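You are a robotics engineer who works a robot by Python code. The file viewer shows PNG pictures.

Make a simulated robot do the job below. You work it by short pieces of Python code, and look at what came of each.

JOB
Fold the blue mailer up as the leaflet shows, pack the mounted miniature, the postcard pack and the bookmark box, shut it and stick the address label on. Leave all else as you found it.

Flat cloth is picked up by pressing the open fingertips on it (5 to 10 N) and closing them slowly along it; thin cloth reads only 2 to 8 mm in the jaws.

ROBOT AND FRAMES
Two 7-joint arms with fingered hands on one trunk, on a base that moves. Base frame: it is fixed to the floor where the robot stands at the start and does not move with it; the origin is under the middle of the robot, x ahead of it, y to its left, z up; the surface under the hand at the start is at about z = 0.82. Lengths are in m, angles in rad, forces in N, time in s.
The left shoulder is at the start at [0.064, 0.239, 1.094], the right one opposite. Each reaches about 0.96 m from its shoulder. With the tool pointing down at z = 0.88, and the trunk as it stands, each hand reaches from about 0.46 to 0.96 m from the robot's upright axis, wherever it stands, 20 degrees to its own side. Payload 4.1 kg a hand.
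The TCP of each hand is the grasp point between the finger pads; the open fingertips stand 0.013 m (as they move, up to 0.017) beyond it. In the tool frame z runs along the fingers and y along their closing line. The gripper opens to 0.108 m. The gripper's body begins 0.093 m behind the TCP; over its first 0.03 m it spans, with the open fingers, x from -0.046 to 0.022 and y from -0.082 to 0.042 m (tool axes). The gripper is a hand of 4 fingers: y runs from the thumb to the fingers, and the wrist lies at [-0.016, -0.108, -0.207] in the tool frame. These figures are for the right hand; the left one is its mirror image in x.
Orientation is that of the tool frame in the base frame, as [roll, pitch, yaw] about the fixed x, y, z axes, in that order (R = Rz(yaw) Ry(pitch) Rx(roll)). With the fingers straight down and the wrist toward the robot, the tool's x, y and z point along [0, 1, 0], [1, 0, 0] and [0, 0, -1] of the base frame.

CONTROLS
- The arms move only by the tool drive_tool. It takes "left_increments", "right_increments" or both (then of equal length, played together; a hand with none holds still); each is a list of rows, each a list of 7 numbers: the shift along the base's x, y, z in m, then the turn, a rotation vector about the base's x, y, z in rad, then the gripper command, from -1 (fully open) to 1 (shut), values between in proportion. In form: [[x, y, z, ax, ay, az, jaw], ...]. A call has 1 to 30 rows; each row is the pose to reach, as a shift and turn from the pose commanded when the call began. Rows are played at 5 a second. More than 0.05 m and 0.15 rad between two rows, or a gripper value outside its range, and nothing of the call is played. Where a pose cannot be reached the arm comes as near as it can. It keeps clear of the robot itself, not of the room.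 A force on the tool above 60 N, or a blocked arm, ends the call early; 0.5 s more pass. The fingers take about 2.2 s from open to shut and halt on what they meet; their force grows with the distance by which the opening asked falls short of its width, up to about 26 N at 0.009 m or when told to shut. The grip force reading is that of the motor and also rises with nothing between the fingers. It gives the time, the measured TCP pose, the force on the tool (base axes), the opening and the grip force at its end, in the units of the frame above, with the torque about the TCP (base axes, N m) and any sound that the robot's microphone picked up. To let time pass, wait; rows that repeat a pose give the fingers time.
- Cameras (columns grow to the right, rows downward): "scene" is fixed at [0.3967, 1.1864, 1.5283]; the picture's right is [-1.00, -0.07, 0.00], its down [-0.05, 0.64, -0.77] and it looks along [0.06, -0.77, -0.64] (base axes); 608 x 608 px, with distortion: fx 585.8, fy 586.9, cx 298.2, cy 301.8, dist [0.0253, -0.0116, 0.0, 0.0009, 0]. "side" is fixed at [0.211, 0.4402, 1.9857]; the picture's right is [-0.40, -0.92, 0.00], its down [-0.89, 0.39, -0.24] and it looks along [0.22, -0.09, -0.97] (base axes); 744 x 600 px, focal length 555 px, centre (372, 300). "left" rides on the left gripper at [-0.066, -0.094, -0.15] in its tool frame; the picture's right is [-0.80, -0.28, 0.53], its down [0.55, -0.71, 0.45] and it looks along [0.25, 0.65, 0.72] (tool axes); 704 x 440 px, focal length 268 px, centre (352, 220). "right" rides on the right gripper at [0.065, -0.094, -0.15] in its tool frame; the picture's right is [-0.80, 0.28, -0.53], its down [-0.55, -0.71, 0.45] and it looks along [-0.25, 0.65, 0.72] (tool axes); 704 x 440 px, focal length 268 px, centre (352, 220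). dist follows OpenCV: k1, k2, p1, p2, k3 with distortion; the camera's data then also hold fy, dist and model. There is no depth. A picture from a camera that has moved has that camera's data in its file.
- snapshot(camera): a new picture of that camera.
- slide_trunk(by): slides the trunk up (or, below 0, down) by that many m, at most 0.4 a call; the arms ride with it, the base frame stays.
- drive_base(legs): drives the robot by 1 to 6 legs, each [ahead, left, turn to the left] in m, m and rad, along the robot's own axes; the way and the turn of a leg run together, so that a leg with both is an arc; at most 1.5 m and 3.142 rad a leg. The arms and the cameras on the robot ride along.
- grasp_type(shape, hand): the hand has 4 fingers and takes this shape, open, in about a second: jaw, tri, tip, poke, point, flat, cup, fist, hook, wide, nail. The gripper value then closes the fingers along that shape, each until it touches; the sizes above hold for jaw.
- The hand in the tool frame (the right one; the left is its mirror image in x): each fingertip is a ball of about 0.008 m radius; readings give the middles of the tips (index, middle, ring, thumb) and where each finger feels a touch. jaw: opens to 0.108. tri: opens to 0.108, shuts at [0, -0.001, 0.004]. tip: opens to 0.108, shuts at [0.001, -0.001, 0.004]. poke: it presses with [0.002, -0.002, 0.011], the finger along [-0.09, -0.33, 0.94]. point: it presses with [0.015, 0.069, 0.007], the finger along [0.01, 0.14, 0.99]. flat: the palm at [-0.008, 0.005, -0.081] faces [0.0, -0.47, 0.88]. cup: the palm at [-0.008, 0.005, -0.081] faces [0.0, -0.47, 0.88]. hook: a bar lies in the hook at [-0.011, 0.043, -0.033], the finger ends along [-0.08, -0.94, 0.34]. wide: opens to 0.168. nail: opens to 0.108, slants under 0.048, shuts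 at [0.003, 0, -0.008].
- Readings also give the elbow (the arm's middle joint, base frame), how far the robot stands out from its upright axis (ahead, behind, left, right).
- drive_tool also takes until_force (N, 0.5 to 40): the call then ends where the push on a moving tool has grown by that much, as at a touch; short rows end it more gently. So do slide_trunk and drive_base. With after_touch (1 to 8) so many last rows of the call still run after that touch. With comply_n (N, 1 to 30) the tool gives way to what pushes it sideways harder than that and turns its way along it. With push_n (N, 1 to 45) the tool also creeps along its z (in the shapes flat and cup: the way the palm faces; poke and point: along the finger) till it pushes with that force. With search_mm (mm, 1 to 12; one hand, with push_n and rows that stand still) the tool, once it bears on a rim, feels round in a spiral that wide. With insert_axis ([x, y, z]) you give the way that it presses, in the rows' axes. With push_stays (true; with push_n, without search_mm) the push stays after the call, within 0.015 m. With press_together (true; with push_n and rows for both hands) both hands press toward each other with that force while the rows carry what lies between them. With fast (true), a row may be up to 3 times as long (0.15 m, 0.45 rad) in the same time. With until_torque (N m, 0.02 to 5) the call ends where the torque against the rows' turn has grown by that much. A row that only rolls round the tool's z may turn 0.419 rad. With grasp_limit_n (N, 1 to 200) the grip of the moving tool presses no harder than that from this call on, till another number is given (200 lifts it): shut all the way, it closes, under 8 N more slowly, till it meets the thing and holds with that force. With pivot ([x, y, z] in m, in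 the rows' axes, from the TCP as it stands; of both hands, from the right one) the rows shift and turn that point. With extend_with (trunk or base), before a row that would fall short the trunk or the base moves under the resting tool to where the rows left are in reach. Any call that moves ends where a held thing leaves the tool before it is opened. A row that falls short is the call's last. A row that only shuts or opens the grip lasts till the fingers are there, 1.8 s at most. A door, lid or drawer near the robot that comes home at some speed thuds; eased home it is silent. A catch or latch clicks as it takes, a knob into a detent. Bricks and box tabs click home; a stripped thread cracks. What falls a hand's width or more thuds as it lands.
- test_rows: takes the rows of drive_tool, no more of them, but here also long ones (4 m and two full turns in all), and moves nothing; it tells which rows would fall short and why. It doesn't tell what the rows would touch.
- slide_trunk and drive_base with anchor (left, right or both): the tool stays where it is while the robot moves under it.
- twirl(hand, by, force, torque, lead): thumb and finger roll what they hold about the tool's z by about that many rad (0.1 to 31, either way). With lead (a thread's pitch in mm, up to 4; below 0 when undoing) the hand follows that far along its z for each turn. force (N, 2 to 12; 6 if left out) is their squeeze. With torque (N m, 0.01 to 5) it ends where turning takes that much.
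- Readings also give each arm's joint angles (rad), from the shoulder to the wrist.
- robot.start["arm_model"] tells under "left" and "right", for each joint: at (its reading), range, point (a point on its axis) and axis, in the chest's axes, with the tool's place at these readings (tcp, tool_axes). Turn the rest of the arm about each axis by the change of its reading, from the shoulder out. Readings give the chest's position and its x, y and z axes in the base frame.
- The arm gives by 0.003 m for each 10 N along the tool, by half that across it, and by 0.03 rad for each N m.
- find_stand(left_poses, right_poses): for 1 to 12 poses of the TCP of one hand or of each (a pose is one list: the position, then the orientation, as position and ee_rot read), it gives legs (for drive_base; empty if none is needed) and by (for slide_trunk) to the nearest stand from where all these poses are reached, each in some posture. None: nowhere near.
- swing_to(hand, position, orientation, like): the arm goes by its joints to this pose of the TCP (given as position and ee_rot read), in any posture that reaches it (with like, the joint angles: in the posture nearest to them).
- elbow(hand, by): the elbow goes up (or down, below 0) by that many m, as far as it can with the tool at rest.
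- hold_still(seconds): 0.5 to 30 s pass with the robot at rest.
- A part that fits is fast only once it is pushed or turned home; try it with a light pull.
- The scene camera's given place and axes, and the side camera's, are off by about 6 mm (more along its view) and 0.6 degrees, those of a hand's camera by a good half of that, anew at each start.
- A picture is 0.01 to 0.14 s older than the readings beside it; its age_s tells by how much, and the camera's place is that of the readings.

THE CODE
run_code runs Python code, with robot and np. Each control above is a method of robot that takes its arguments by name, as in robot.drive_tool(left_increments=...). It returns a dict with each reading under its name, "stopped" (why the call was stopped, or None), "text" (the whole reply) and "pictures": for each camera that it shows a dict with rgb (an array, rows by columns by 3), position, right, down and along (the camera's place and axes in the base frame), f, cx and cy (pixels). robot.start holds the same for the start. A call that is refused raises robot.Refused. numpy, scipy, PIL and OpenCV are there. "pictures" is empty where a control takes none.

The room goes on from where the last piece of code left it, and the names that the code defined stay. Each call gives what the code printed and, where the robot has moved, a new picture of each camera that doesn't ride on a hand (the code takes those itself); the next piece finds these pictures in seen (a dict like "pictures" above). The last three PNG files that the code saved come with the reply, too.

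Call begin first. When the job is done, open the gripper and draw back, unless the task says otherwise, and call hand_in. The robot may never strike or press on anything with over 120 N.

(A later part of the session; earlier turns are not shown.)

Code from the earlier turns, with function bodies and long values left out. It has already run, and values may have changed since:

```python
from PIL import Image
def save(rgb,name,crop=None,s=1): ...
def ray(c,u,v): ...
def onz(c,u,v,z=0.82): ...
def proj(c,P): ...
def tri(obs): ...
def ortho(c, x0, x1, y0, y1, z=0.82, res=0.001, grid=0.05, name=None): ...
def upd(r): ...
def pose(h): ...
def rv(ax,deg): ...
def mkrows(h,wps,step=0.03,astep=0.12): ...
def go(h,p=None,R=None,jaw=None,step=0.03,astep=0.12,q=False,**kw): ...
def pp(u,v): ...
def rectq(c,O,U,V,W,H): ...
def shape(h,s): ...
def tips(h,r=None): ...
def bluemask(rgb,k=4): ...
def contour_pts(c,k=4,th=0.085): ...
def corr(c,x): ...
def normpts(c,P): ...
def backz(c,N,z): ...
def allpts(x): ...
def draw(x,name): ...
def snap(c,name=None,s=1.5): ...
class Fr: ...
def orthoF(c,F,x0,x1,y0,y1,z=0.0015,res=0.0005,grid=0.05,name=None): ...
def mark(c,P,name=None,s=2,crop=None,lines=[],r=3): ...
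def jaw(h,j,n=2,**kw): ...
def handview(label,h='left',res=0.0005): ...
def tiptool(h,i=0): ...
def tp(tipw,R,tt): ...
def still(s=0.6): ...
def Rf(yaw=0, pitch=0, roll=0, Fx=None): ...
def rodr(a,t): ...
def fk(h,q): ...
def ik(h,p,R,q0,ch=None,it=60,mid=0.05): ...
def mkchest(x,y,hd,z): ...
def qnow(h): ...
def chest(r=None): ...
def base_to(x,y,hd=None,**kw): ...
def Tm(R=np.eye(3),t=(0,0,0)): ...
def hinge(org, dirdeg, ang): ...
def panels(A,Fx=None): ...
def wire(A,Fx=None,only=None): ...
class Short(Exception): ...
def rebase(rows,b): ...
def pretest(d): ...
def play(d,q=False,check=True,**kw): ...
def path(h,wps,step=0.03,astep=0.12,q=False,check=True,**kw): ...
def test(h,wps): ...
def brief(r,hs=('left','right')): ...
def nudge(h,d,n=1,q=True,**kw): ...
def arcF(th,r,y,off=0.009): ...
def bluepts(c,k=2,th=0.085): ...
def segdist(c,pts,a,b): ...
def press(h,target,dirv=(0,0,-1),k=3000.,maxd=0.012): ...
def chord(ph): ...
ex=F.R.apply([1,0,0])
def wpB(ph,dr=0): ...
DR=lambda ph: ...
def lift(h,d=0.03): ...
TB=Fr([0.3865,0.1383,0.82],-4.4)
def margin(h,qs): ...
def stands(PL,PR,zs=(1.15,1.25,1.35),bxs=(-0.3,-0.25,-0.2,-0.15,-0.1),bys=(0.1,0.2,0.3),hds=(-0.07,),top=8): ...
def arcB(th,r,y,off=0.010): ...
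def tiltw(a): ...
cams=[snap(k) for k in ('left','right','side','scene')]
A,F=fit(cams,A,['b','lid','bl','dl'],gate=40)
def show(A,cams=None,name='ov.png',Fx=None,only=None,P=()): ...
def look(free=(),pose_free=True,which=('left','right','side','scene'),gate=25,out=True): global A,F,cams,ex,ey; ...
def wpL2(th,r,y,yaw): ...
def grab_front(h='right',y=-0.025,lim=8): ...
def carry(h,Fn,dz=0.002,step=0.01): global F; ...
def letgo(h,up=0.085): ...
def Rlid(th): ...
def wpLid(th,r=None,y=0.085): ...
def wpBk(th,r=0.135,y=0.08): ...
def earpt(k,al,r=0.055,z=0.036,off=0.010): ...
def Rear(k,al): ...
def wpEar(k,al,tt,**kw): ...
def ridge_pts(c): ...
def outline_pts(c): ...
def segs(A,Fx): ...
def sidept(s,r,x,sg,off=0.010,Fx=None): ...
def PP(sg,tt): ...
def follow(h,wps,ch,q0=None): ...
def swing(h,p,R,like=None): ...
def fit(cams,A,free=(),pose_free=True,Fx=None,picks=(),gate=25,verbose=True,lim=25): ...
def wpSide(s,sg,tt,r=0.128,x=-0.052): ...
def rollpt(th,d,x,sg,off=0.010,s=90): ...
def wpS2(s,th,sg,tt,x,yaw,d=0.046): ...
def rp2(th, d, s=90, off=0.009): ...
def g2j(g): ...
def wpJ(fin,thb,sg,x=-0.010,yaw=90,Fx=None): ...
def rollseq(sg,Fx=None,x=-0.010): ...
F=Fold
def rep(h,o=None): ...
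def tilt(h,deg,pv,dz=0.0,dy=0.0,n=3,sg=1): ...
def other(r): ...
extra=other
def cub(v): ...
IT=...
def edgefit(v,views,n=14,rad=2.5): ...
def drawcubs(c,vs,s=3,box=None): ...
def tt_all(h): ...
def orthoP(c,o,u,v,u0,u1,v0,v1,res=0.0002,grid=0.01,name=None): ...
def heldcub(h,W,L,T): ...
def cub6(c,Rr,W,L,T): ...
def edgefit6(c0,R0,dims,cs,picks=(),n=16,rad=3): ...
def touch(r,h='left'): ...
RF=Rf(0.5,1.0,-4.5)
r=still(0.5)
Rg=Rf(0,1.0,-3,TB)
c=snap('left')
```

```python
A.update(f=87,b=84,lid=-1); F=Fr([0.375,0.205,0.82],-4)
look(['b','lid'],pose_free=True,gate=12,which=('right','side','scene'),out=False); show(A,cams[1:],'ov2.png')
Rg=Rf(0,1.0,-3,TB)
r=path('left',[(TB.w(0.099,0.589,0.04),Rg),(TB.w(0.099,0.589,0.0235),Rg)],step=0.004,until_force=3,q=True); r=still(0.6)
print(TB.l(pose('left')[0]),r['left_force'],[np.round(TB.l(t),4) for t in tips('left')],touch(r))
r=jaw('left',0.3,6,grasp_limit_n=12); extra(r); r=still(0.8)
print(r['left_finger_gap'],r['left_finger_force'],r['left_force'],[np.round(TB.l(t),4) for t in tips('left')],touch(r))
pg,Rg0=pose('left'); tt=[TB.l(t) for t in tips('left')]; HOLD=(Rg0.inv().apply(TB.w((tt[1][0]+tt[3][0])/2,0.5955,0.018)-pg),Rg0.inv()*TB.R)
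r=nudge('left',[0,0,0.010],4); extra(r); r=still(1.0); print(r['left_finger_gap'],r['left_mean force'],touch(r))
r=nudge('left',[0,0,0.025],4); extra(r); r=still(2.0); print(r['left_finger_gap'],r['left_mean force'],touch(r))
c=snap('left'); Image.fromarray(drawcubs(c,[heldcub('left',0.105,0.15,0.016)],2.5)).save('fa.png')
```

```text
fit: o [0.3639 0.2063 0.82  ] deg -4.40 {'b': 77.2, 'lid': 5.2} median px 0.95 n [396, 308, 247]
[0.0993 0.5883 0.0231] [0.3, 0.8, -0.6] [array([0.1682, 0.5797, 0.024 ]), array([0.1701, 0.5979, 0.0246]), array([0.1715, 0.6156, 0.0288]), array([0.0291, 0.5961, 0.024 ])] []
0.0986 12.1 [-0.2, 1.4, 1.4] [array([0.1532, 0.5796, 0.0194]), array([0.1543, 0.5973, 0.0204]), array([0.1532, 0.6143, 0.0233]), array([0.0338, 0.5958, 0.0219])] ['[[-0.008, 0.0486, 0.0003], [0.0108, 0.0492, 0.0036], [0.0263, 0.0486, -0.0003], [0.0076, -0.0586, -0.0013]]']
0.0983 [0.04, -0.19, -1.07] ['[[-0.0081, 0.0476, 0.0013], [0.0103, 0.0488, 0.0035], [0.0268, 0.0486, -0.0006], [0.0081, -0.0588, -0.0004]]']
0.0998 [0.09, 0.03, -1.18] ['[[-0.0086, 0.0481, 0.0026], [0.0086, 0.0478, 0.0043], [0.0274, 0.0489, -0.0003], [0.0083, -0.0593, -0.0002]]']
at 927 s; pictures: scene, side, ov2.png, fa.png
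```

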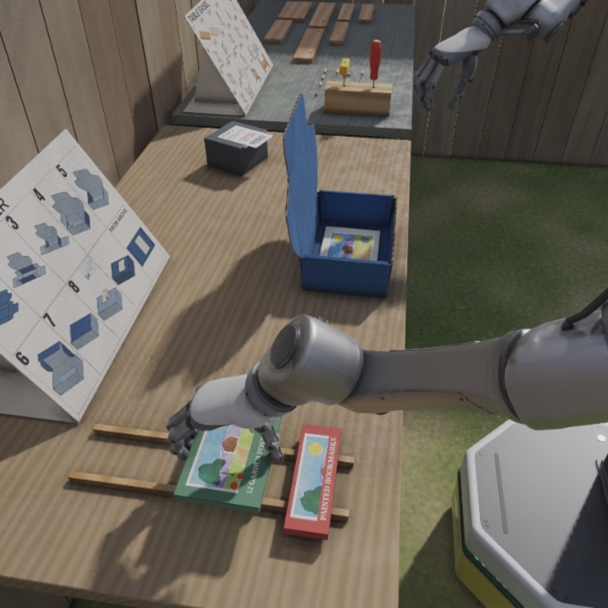

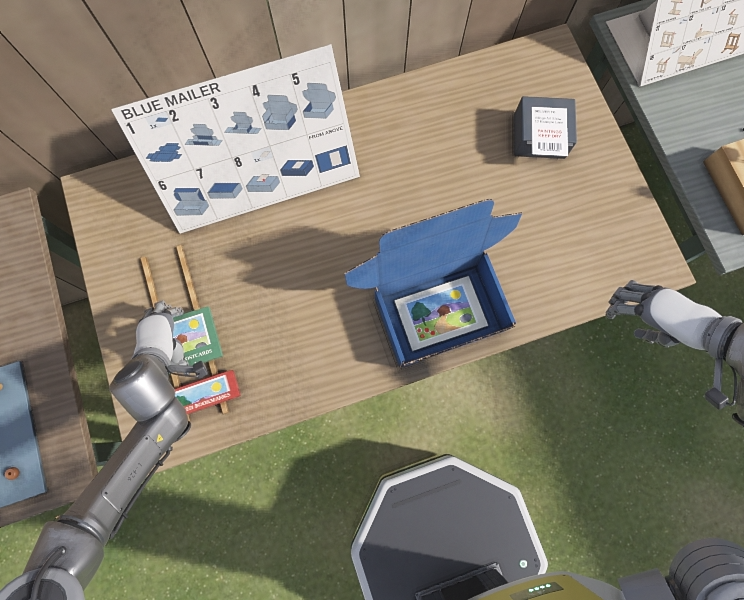

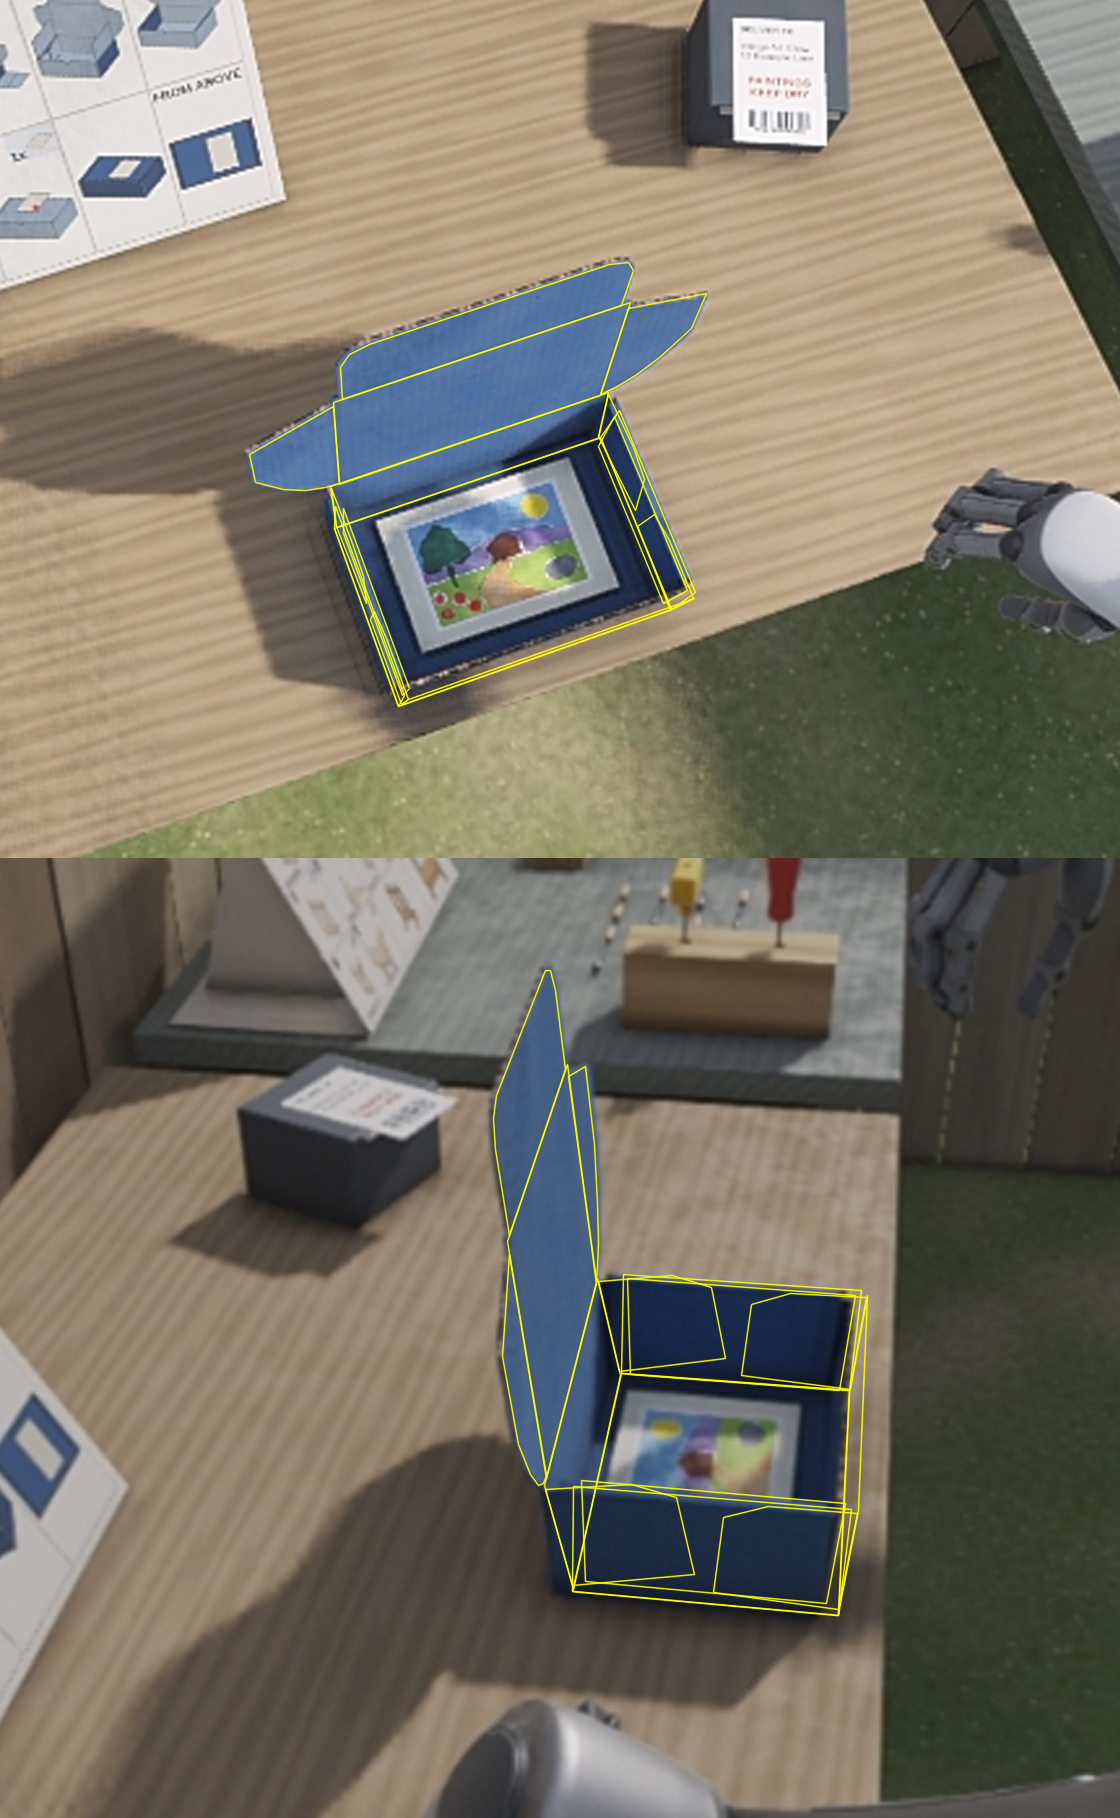

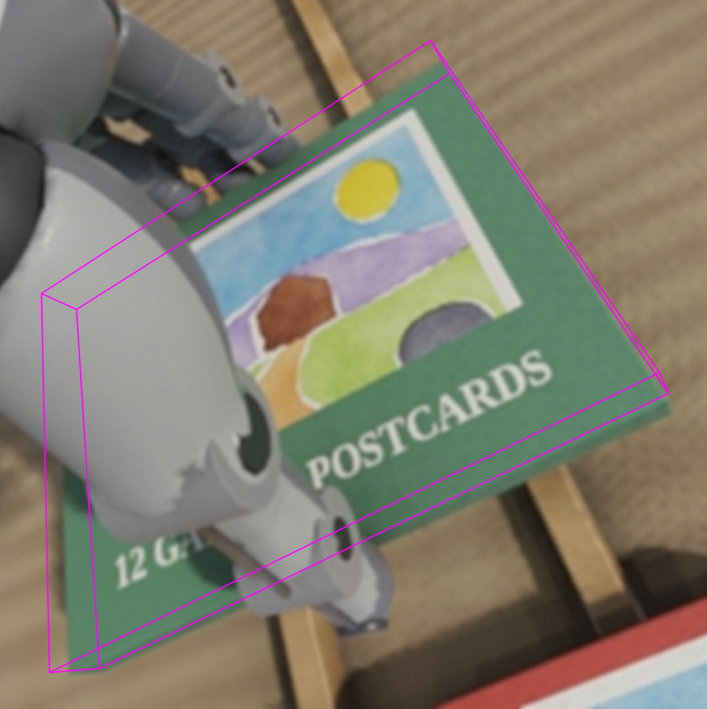

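```python
A.update(f=87,b=85,lid=-2); F=Fr([0.376,0.206,0.82],-4.4)
look(['lid'],pose_free=True,gate=8,which=('right','side','scene'),out=False)
RF=Rf(0,1.0,-3)
w=[(TB.w(0.10,0.48,0.058),Rg),(F.w(-0.015,0.28,0.06),RF),(F.w(-0.015,0.27,0.12),RF),(F.w(-0.012,0.06,0.12),RF),(F.w(0.002,-0.006,0.118),RF)]
r=path('left',w,step=0.014,q=True); extra(r); r=still(0.6); print(r['left_finger_gap'],touch(r))
look(['lid'],pose_free=True,gate=10)
p,R=pose('left'); cc,Rr,e=edgefit6(p+R.apply(HOLD[0])-[0,0,0.003],R*HOLD[1],(0.105,0.150,0.016),[cams[0],cams[1],cams[3],cams[2]],rad=6); print(F.l(cc),(F.R.inv()*Rr).as_euler('xyz',degrees=True),e,F.l(p),[np.round(F.l(t),4) for t in tips('left')])
Image.fromarray(drawcubs(cams[0],[cub6(cc,Rr,0.105,0.15,0.016)],2.5)).save('fa.png')
```

```text
fit: o [0.3743 0.206  0.82  ] deg -4.48 {'lid': -2.4} median px 0.50 n [393, 234, 246]
0.0988 ['[[-0.0089, 0.0492, 0.0027], [0.0093, 0.049, 0.0051], [0.0269, 0.0495, 0.0017], [0.0082, -0.0588, 0.0006]]']
fit: o [0.3757 0.2039 0.82  ] deg -4.27 {'lid': -2.0} median px 0.73 n [363, 346, 214, 162]
[-0.0049  0.0018  0.1061] [-6.0781  3.4876 -1.9436] 1.0756240203327234 [-0.0007 -0.0048  0.1158] [array([ 0.0533, -0.0142,  0.1123]), array([0.0543, 0.0035, 0.1107]), array([0.0541, 0.022 , 0.1143]), array([-0.0654,  0.0033,  0.1142])]
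at 938 s; pictures: scene, side, ov1.png, ov2.png, fa.png
```

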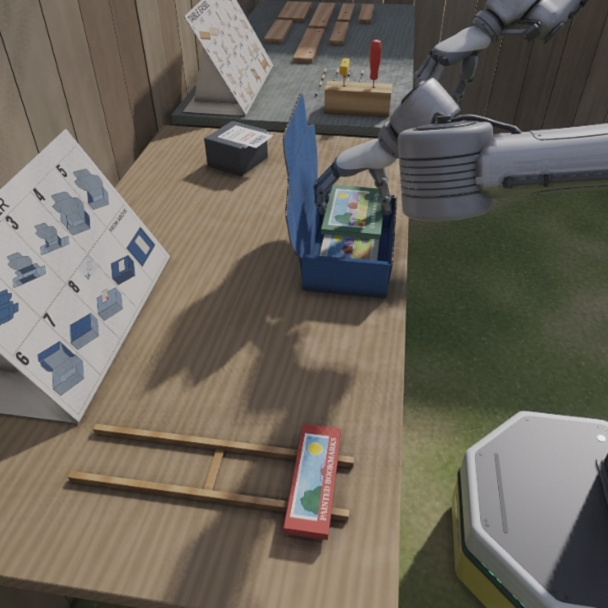

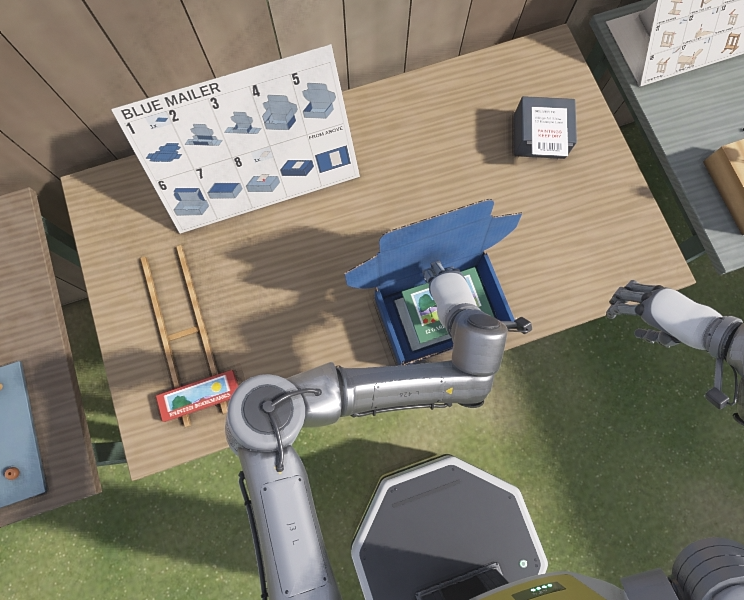

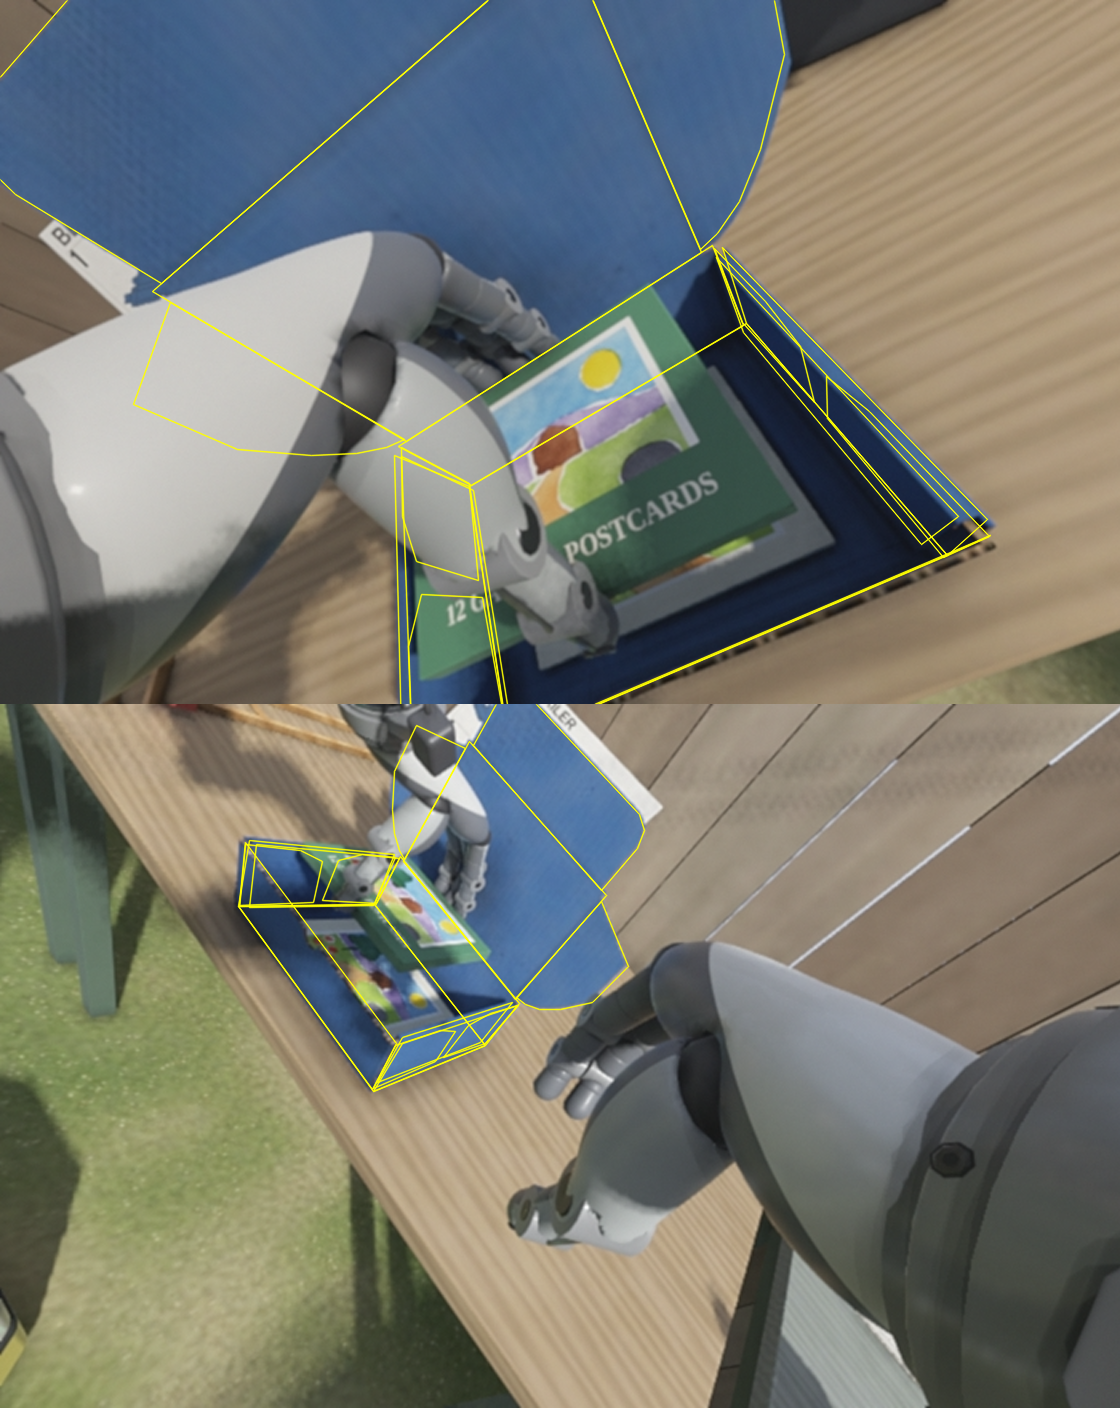

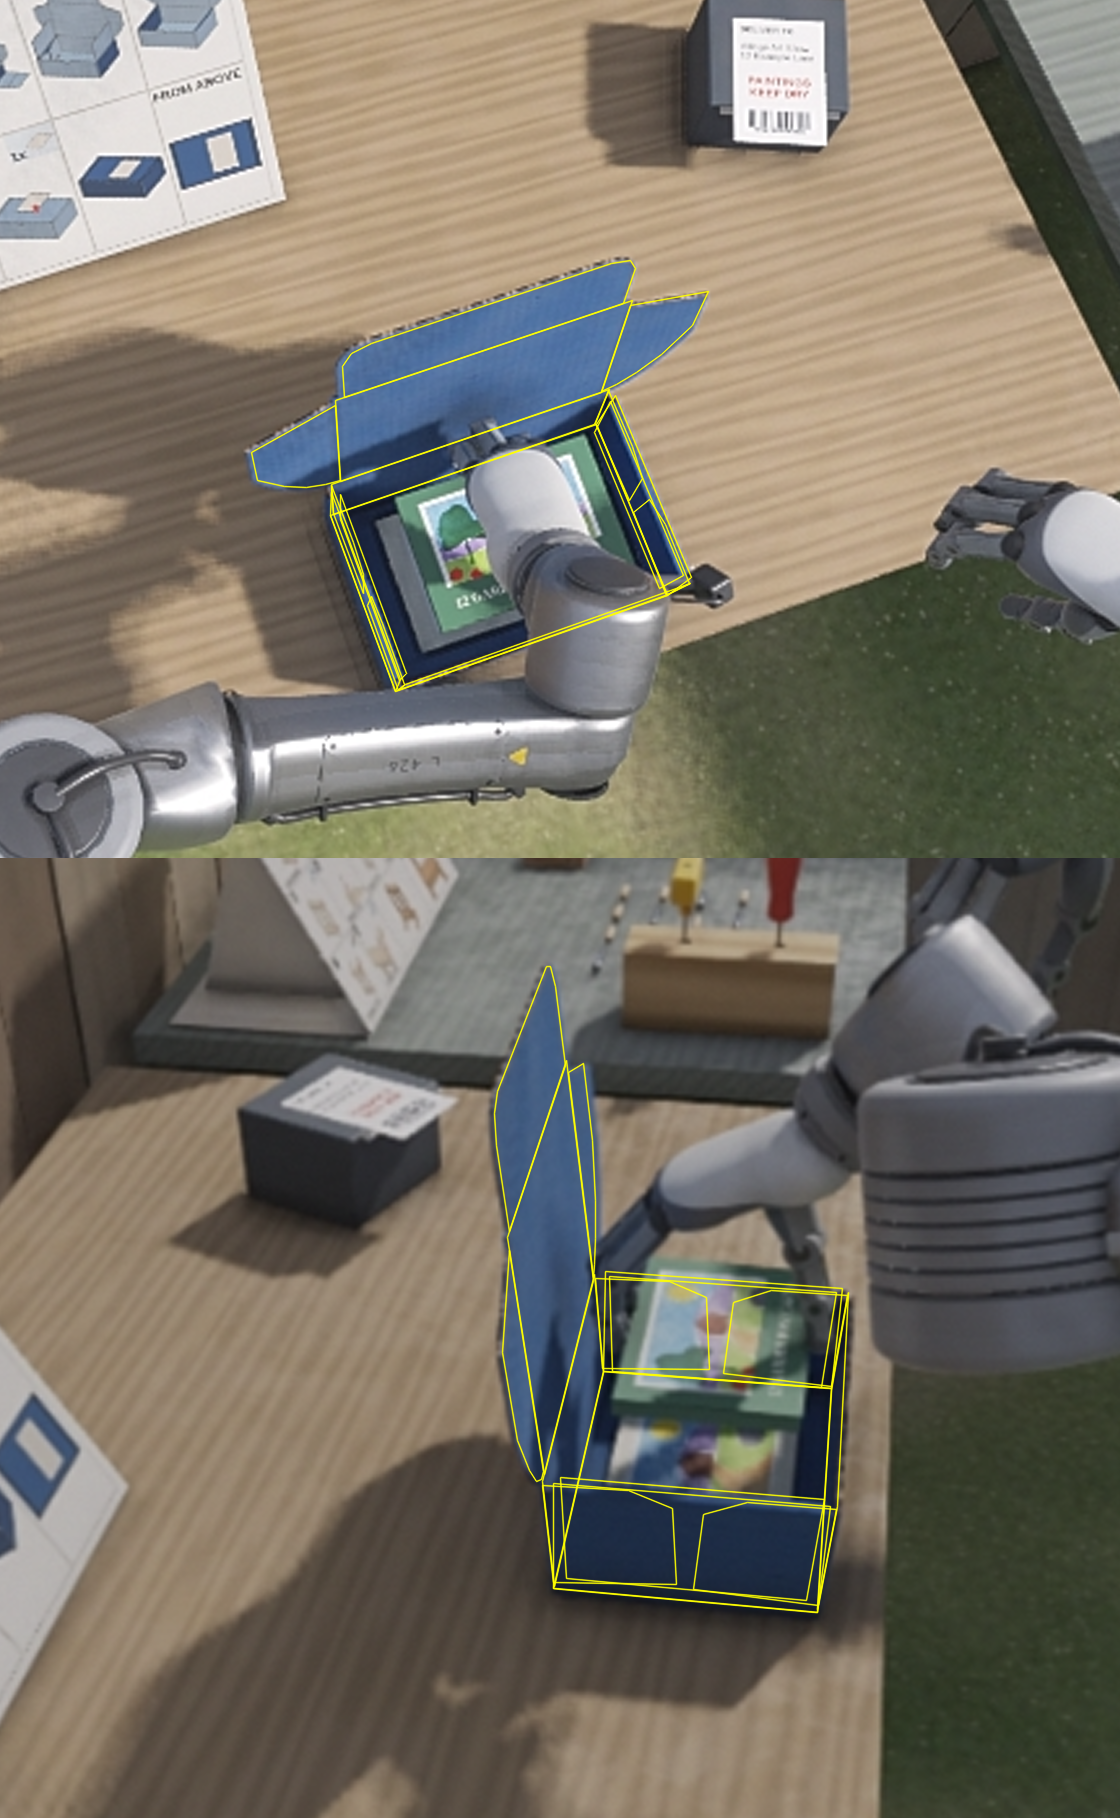

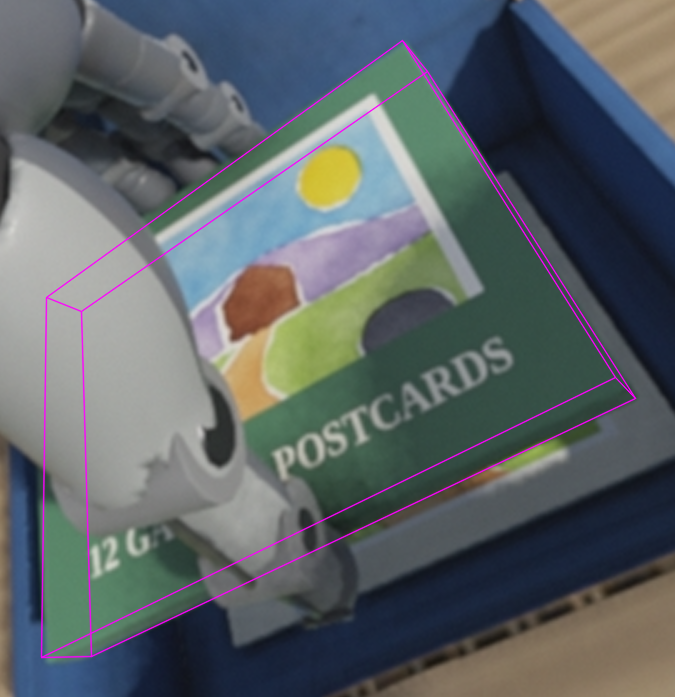

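```python
RF=Rf(1,2.5,0.5)
r=path('left',[(F.w(0.004,-0.006,0.095),RF),(F.w(0.004,-0.006,0.045),RF)],step=0.008,q=True); extra(r)
r=path('left',[(F.w(0.004,-0.006,0.022),RF)],step=0.003,until_force=2.5,q=True); extra(r); r=still(0.5); print(F.l(pose('left')[0]),r['left_mean force'],r['left_finger_gap'],touch(r))
if r['left_mean force'][2]>-0.8:
    r=jaw('left',-0.33,5); extra(r); r=still(0.8); extra(r); print(F.l(pose('left')[0]),r['left_mean force'],r['left_finger_gap'],touch(r))
c=snap('left','l.png')
```

```text
t=944.0 stopped=stopped in row 8 (left hand): the force on the tool changed by as much as was asked; the c
 left pF=[ 0.0031 -0.0058  0.0244] F=[1.1, 0.4, 0.0] T=[0.0, 0.09, 0.01] gap=0.0988 ff=11.8 q=[ 1.32  0.22 -1.74  1.62  0.57 -1.37  2.  ]
  | left_touch: [[-0.0085, 0.0494, 0.0022], [0.0085, 0.0485, 0.0051], [0.0266, 0.0493, 0.0011], [0.0091, -0.058, 0.0002]]
  !! stopped in row 8 (left hand): the force on the tool changed by as much as was asked; the commanded pose now lies on the row's line, as far along as the tool got
[ 0.0031 -0.0058  0.0244] [0.37, 0.29, 1.06] 0.098 ['[[-0.0079, 0.0488, 0.0026], [0.0088, 0.0495, 0.005], [0.027, 0.0485, 0.001], [0.0081, -0.0581, 0.0002]]']
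[ 0.0035 -0.0059  0.0241] [-0.56, 0.05, 0.0] 0.1119 ['[-, -, -, [0.0078, -0.0551, -0.0009]]']
at 948 s; pictures: scene, side, l.png
```

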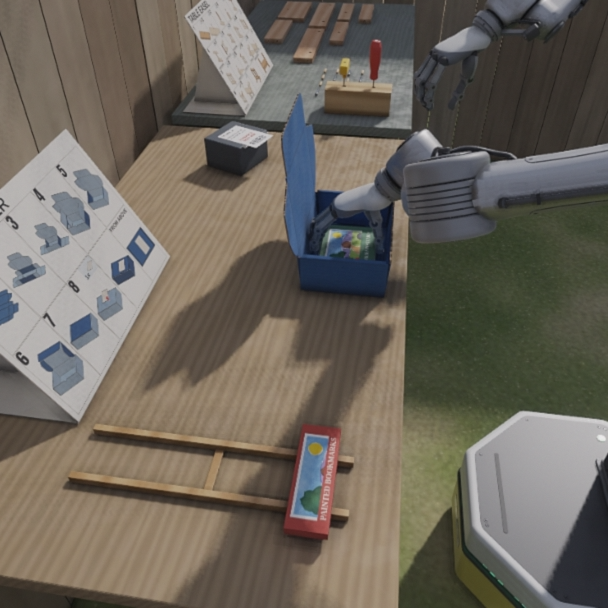

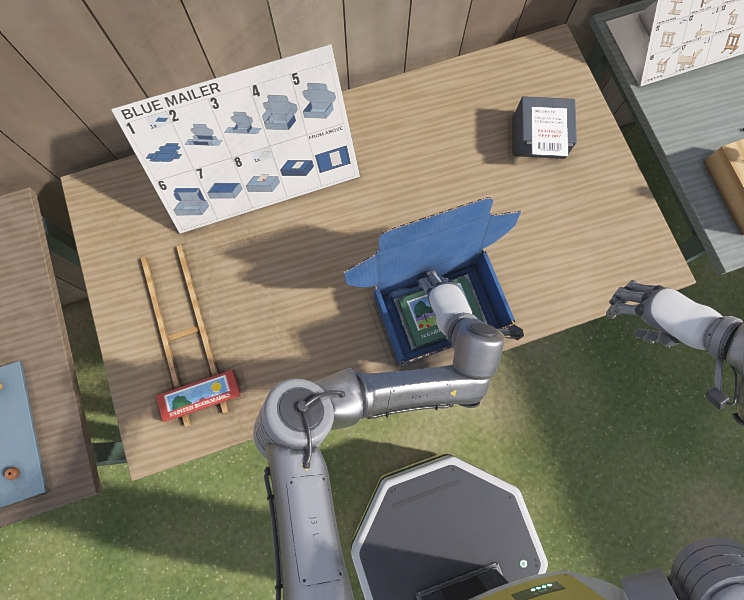

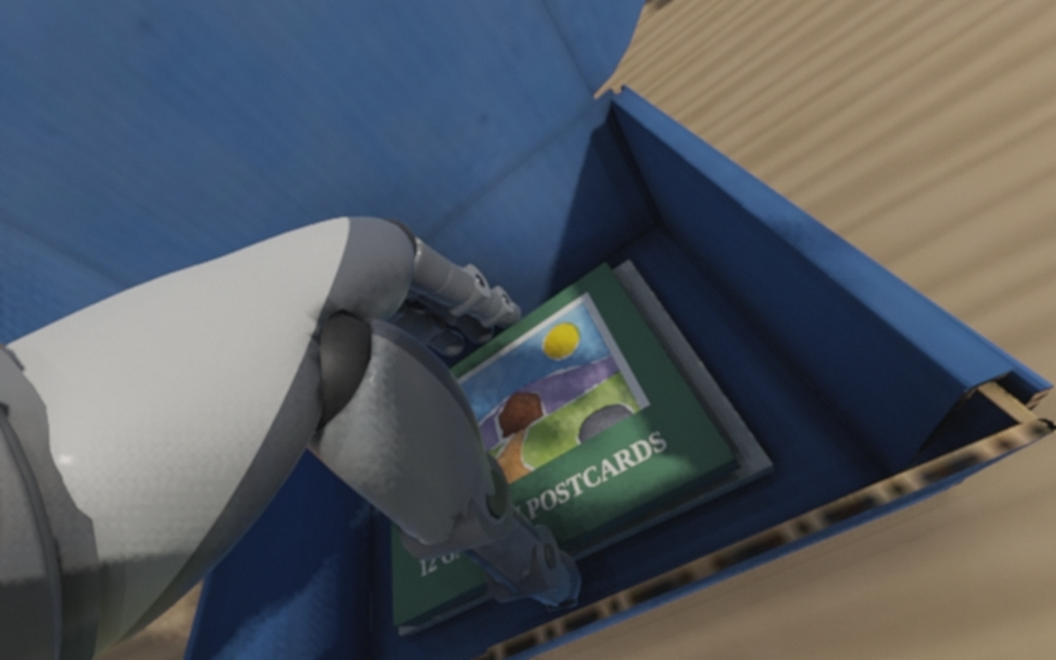

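```python
nudge('left',-ex*0.002,1); 
path('left',[(F.w(0.001,-0.006,0.05),RF)],step=0.005,q=True); r=still(0.5); print(r['left_mean force'],touch(r))
path('left',[(F.w(-0.003,-0.006,0.125),RF)],step=0.012,q=True)
Rg=Rf(0,0.5,-3,TB)
path('left',[(F.w(-0.025,0.1,0.135),RF),(F.w(-0.03,0.3,0.135),RF),(TB.w(-0.014,0.590,0.11),Rg)],step=0.03,q=True)
shape('left','jaw'); jaw('left',-0.4,4)
path('left',[(TB.w(-0.014,0.590,0.05),Rg)],step=0.02,q=True); still()
print([np.round(TB.l(t),4) for t in tips('left')])
c=snap('left'); orthoF(c,TB,-0.08,0.06,0.50,0.62,z=0.025,res=0.0002,grid=0.01,name='o1.png')
```

```text
[-0.3, 0.0, 0.16] []
left jaw tips [[-0.0071, 0.0572, 0.0048], [0.0102, 0.0615, 0.0046], [0.0276, 0.0615, -0.0005], [0.0082, -0.0615, 0.0015]] gap 0.107
[array([0.0304, 0.5794, 0.0478]), array([0.0308, 0.5987, 0.0459]), array([0.0312, 0.6155, 0.0494]), array([-0.0597,  0.5933,  0.0454])]
at 962 s; pictures: scene, side, o1.png
```

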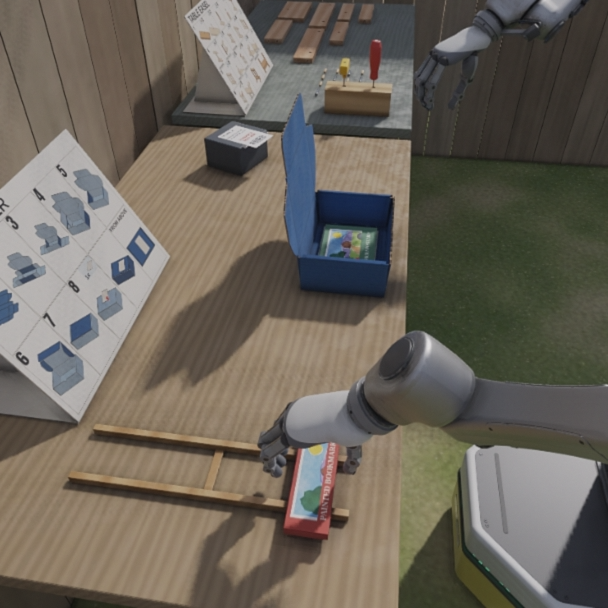

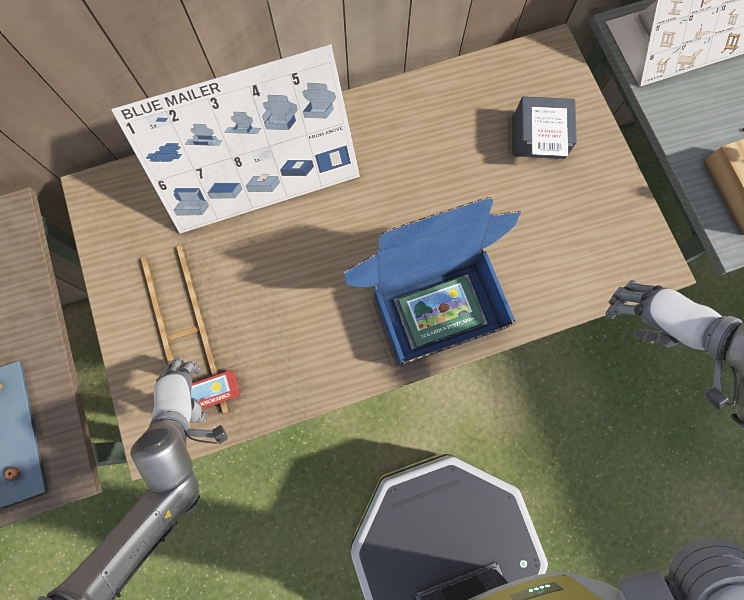

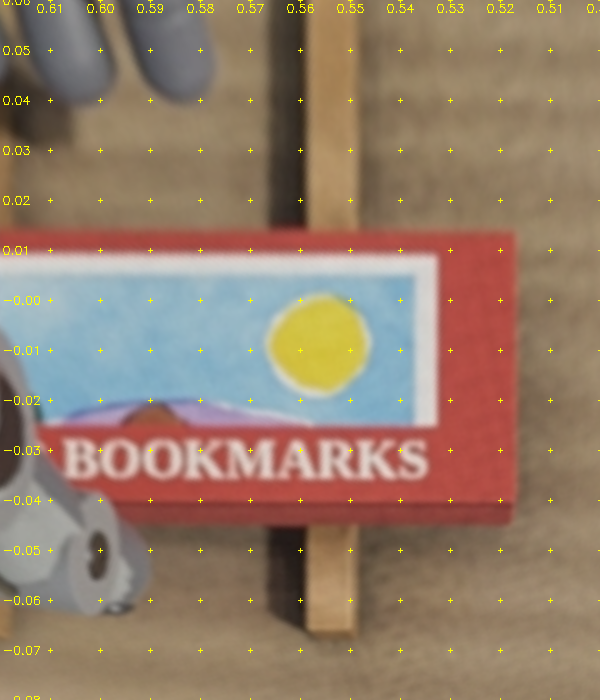

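```python
r=path('left',[(TB.w(-0.0135,0.591,0.0205),Rg)],step=0.005,until_force=3,q=True); r=still(0.6)
print(TB.l(pose('left')[0]),r['left_force'],[np.round(TB.l(t),4) for t in tips('left')],touch(r))
r=jaw('left',0.8,6,grasp_limit_n=10); extra(r); r=still(0.8)
print(r['left_finger_gap'],r['left_finger_force'],r['left_force'],[np.round(TB.l(t),4) for t in tips('left')],touch(r))
pg,Rg0=pose('left'); tt=[TB.l(t) for t in tips('left')]; HOLD=(Rg0.inv().apply(TB.w((tt[1][0]+tt[3][0])/2,0.597,0.0175)-pg),Rg0.inv()*TB.R)
r=nudge('left',[0,0,0.010],4); extra(r); r=still(1.0); print(r['left_finger_gap'],r['left_mean force'],touch(r))
r=nudge('left',[0,0,0.025],4); extra(r); r=still(1.5); print(r['left_finger_gap'],r['left_mean force'],touch(r))
c=snap('left'); Image.fromarray(drawcubs(c,[heldcub('left',0.055,0.16,0.015)],2.5)).save('fa.png')
```

```text
[-0.0157  0.5897  0.0204] [0.6, 1.0, -0.4] [array([0.0296, 0.5806, 0.0181]), array([0.0299, 0.5998, 0.0161]), array([0.0304, 0.6166, 0.0194]), array([-0.0606,  0.5944,  0.0162])] []
0.0488 9.4 [0.3, 0.1, 1.0] [array([0.0157, 0.5805, 0.0158]), array([0.0169, 0.5994, 0.0154]), array([0.0174, 0.6175, 0.0183]), array([-0.0493,  0.5924,  0.0167])] ['[[-0.009, 0.0262, 0.0045], [0.0103, 0.026, 0.004], [0.0287, 0.0259, 0.0003], [0.0016, -0.0295, 0.0029]]']
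0.0481 [-0.26, -0.14, -0.68] ['[[-0.0079, 0.0263, 0.0034], [0.0102, 0.0266, 0.0051], [0.0281, 0.0261, 0.0005], [0.0026, -0.0288, 0.003]]']
0.048 [-0.16, 0.17, -0.46] ['[[-0.0079, 0.0257, 0.0043], [0.0102, 0.0262, 0.0052], [0.0281, 0.0269, -0.0003], [0.0024, -0.0295, 0.003]]']
at 973 s; pictures: scene, side, fa.png
```

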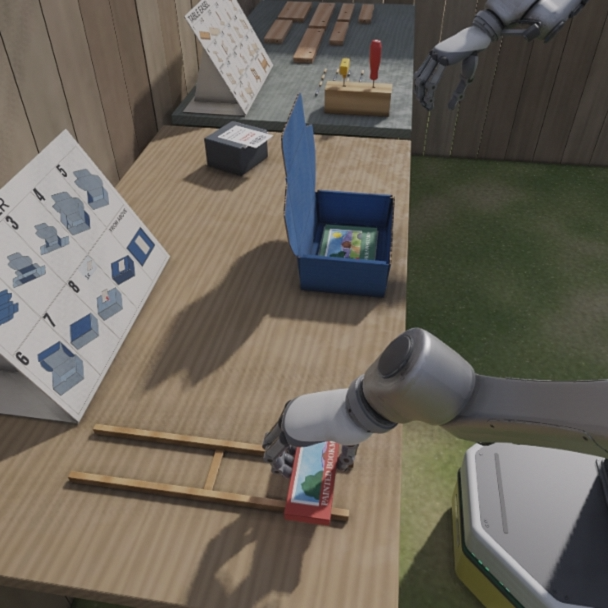

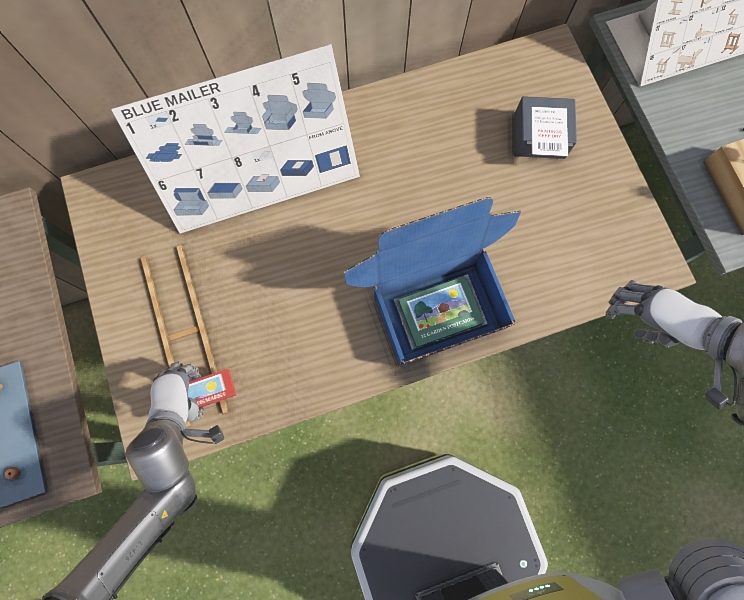

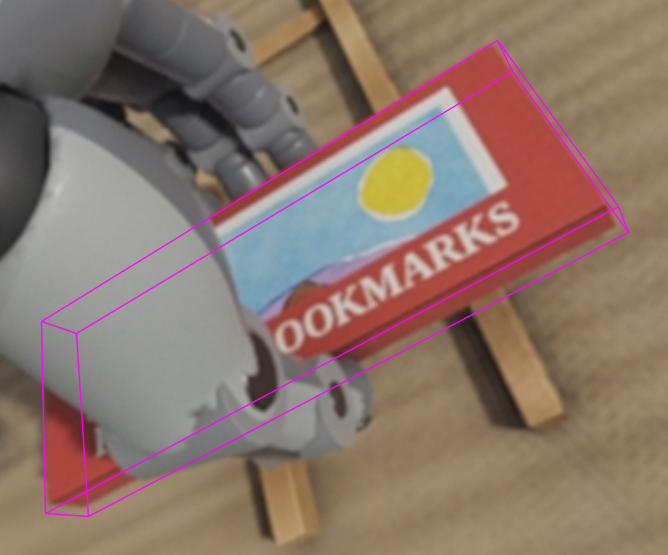

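```python
look(['lid'],pose_free=True,gate=8,which=('right','side','scene'),out=False)
RF=Rf(0,0.5,-3)
w=[(F.w(0,0.28,0.06),RF),(F.w(0,0.27,0.115),RF),(F.w(0,0.06,0.115),RF),(F.w(0.006,-0.004,0.11),RF),(F.w(0.006,-0.004,0.058),RF)]
r=path('left',w,step=0.016,q=True); extra(r); r=still(0.6); print(r['left_finger_gap'],touch(r))
r=path('left',[(F.w(0.006,-0.004,0.034),RF)],step=0.003,until_force=2.5,q=True); extra(r); r=still(0.5); print(F.l(pose('left')[0]),r['left_mean force'],r['left_finger_gap'],touch(r))
if r['left_mean force'][2]>-0.4:
    r=jaw('left',-0.3,4); extra(r); r=still(0.6); extra(r); print(r['left_finger_gap'],touch(r))
    path('left',[(F.w(0.0,-0.004,0.13),RF)],step=0.012,q=True); jaw('left',-0.3,1,grasp_limit_n=200)
look(['lid'],pose_free=True,gate=10,out=False); save(cams[0]['rgb'],'l.png',s=1.6); save(cams[1]['rgb'],'r.png',s=1.6)
```

```text
fit: o [0.3775 0.2075 0.82  ] deg -4.29 {'lid': -2.4} median px 0.43 n [377, 229, 191]
0.0477 ['[[-0.0086, 0.0255, 0.0043], [0.01, 0.0267, 0.0037], [0.027, 0.0249, -0.0001], [0.0032, -0.0295, 0.0028]]']
t=986.1 stopped=stopped in row 9 (left hand): the force on the tool changed by as much as was asked; the c
 left pF=[ 0.0055 -0.0025  0.0363] F=[-0.4, 0.3, 1.2] T=[0.01, -0.03, -0.01] gap=0.0477 ff=9.9 q=[ 1.3   0.28 -1.69  1.67  0.56 -1.32  1.96]
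  | left_touch: [[-0.0089, 0.0261, 0.0032], [0.0102, 0.0264, 0.0065], [0.0277, 0.0265, -0.0001], [0.0026, -0.0289, 0.0031]]
  !! stopped in row 9 (left hand): the force on the tool changed by as much as was asked; the commanded pose now lies on the row's line, as far along as the tool got
[ 0.0055 -0.0024  0.0363] [0.2, -0.13, 0.4] 0.0477 ['[[-0.0091, 0.0255, 0.0036], [0.0102, 0.0255, 0.0056], [0.0283, 0.0262, 0.0004], [0.0034, -0.0287, 0.0025]]']
0.0716 ['[-, [0.0143, 0.0414, 0.0128], -, -]']
fit: o [0.3811 0.2047 0.82  ] deg -4.19 {'lid': -0.9} median px 0.90 n [368, 413, 198, 261]
at 992 s; pictures: scene, side, l.png, r.png
```

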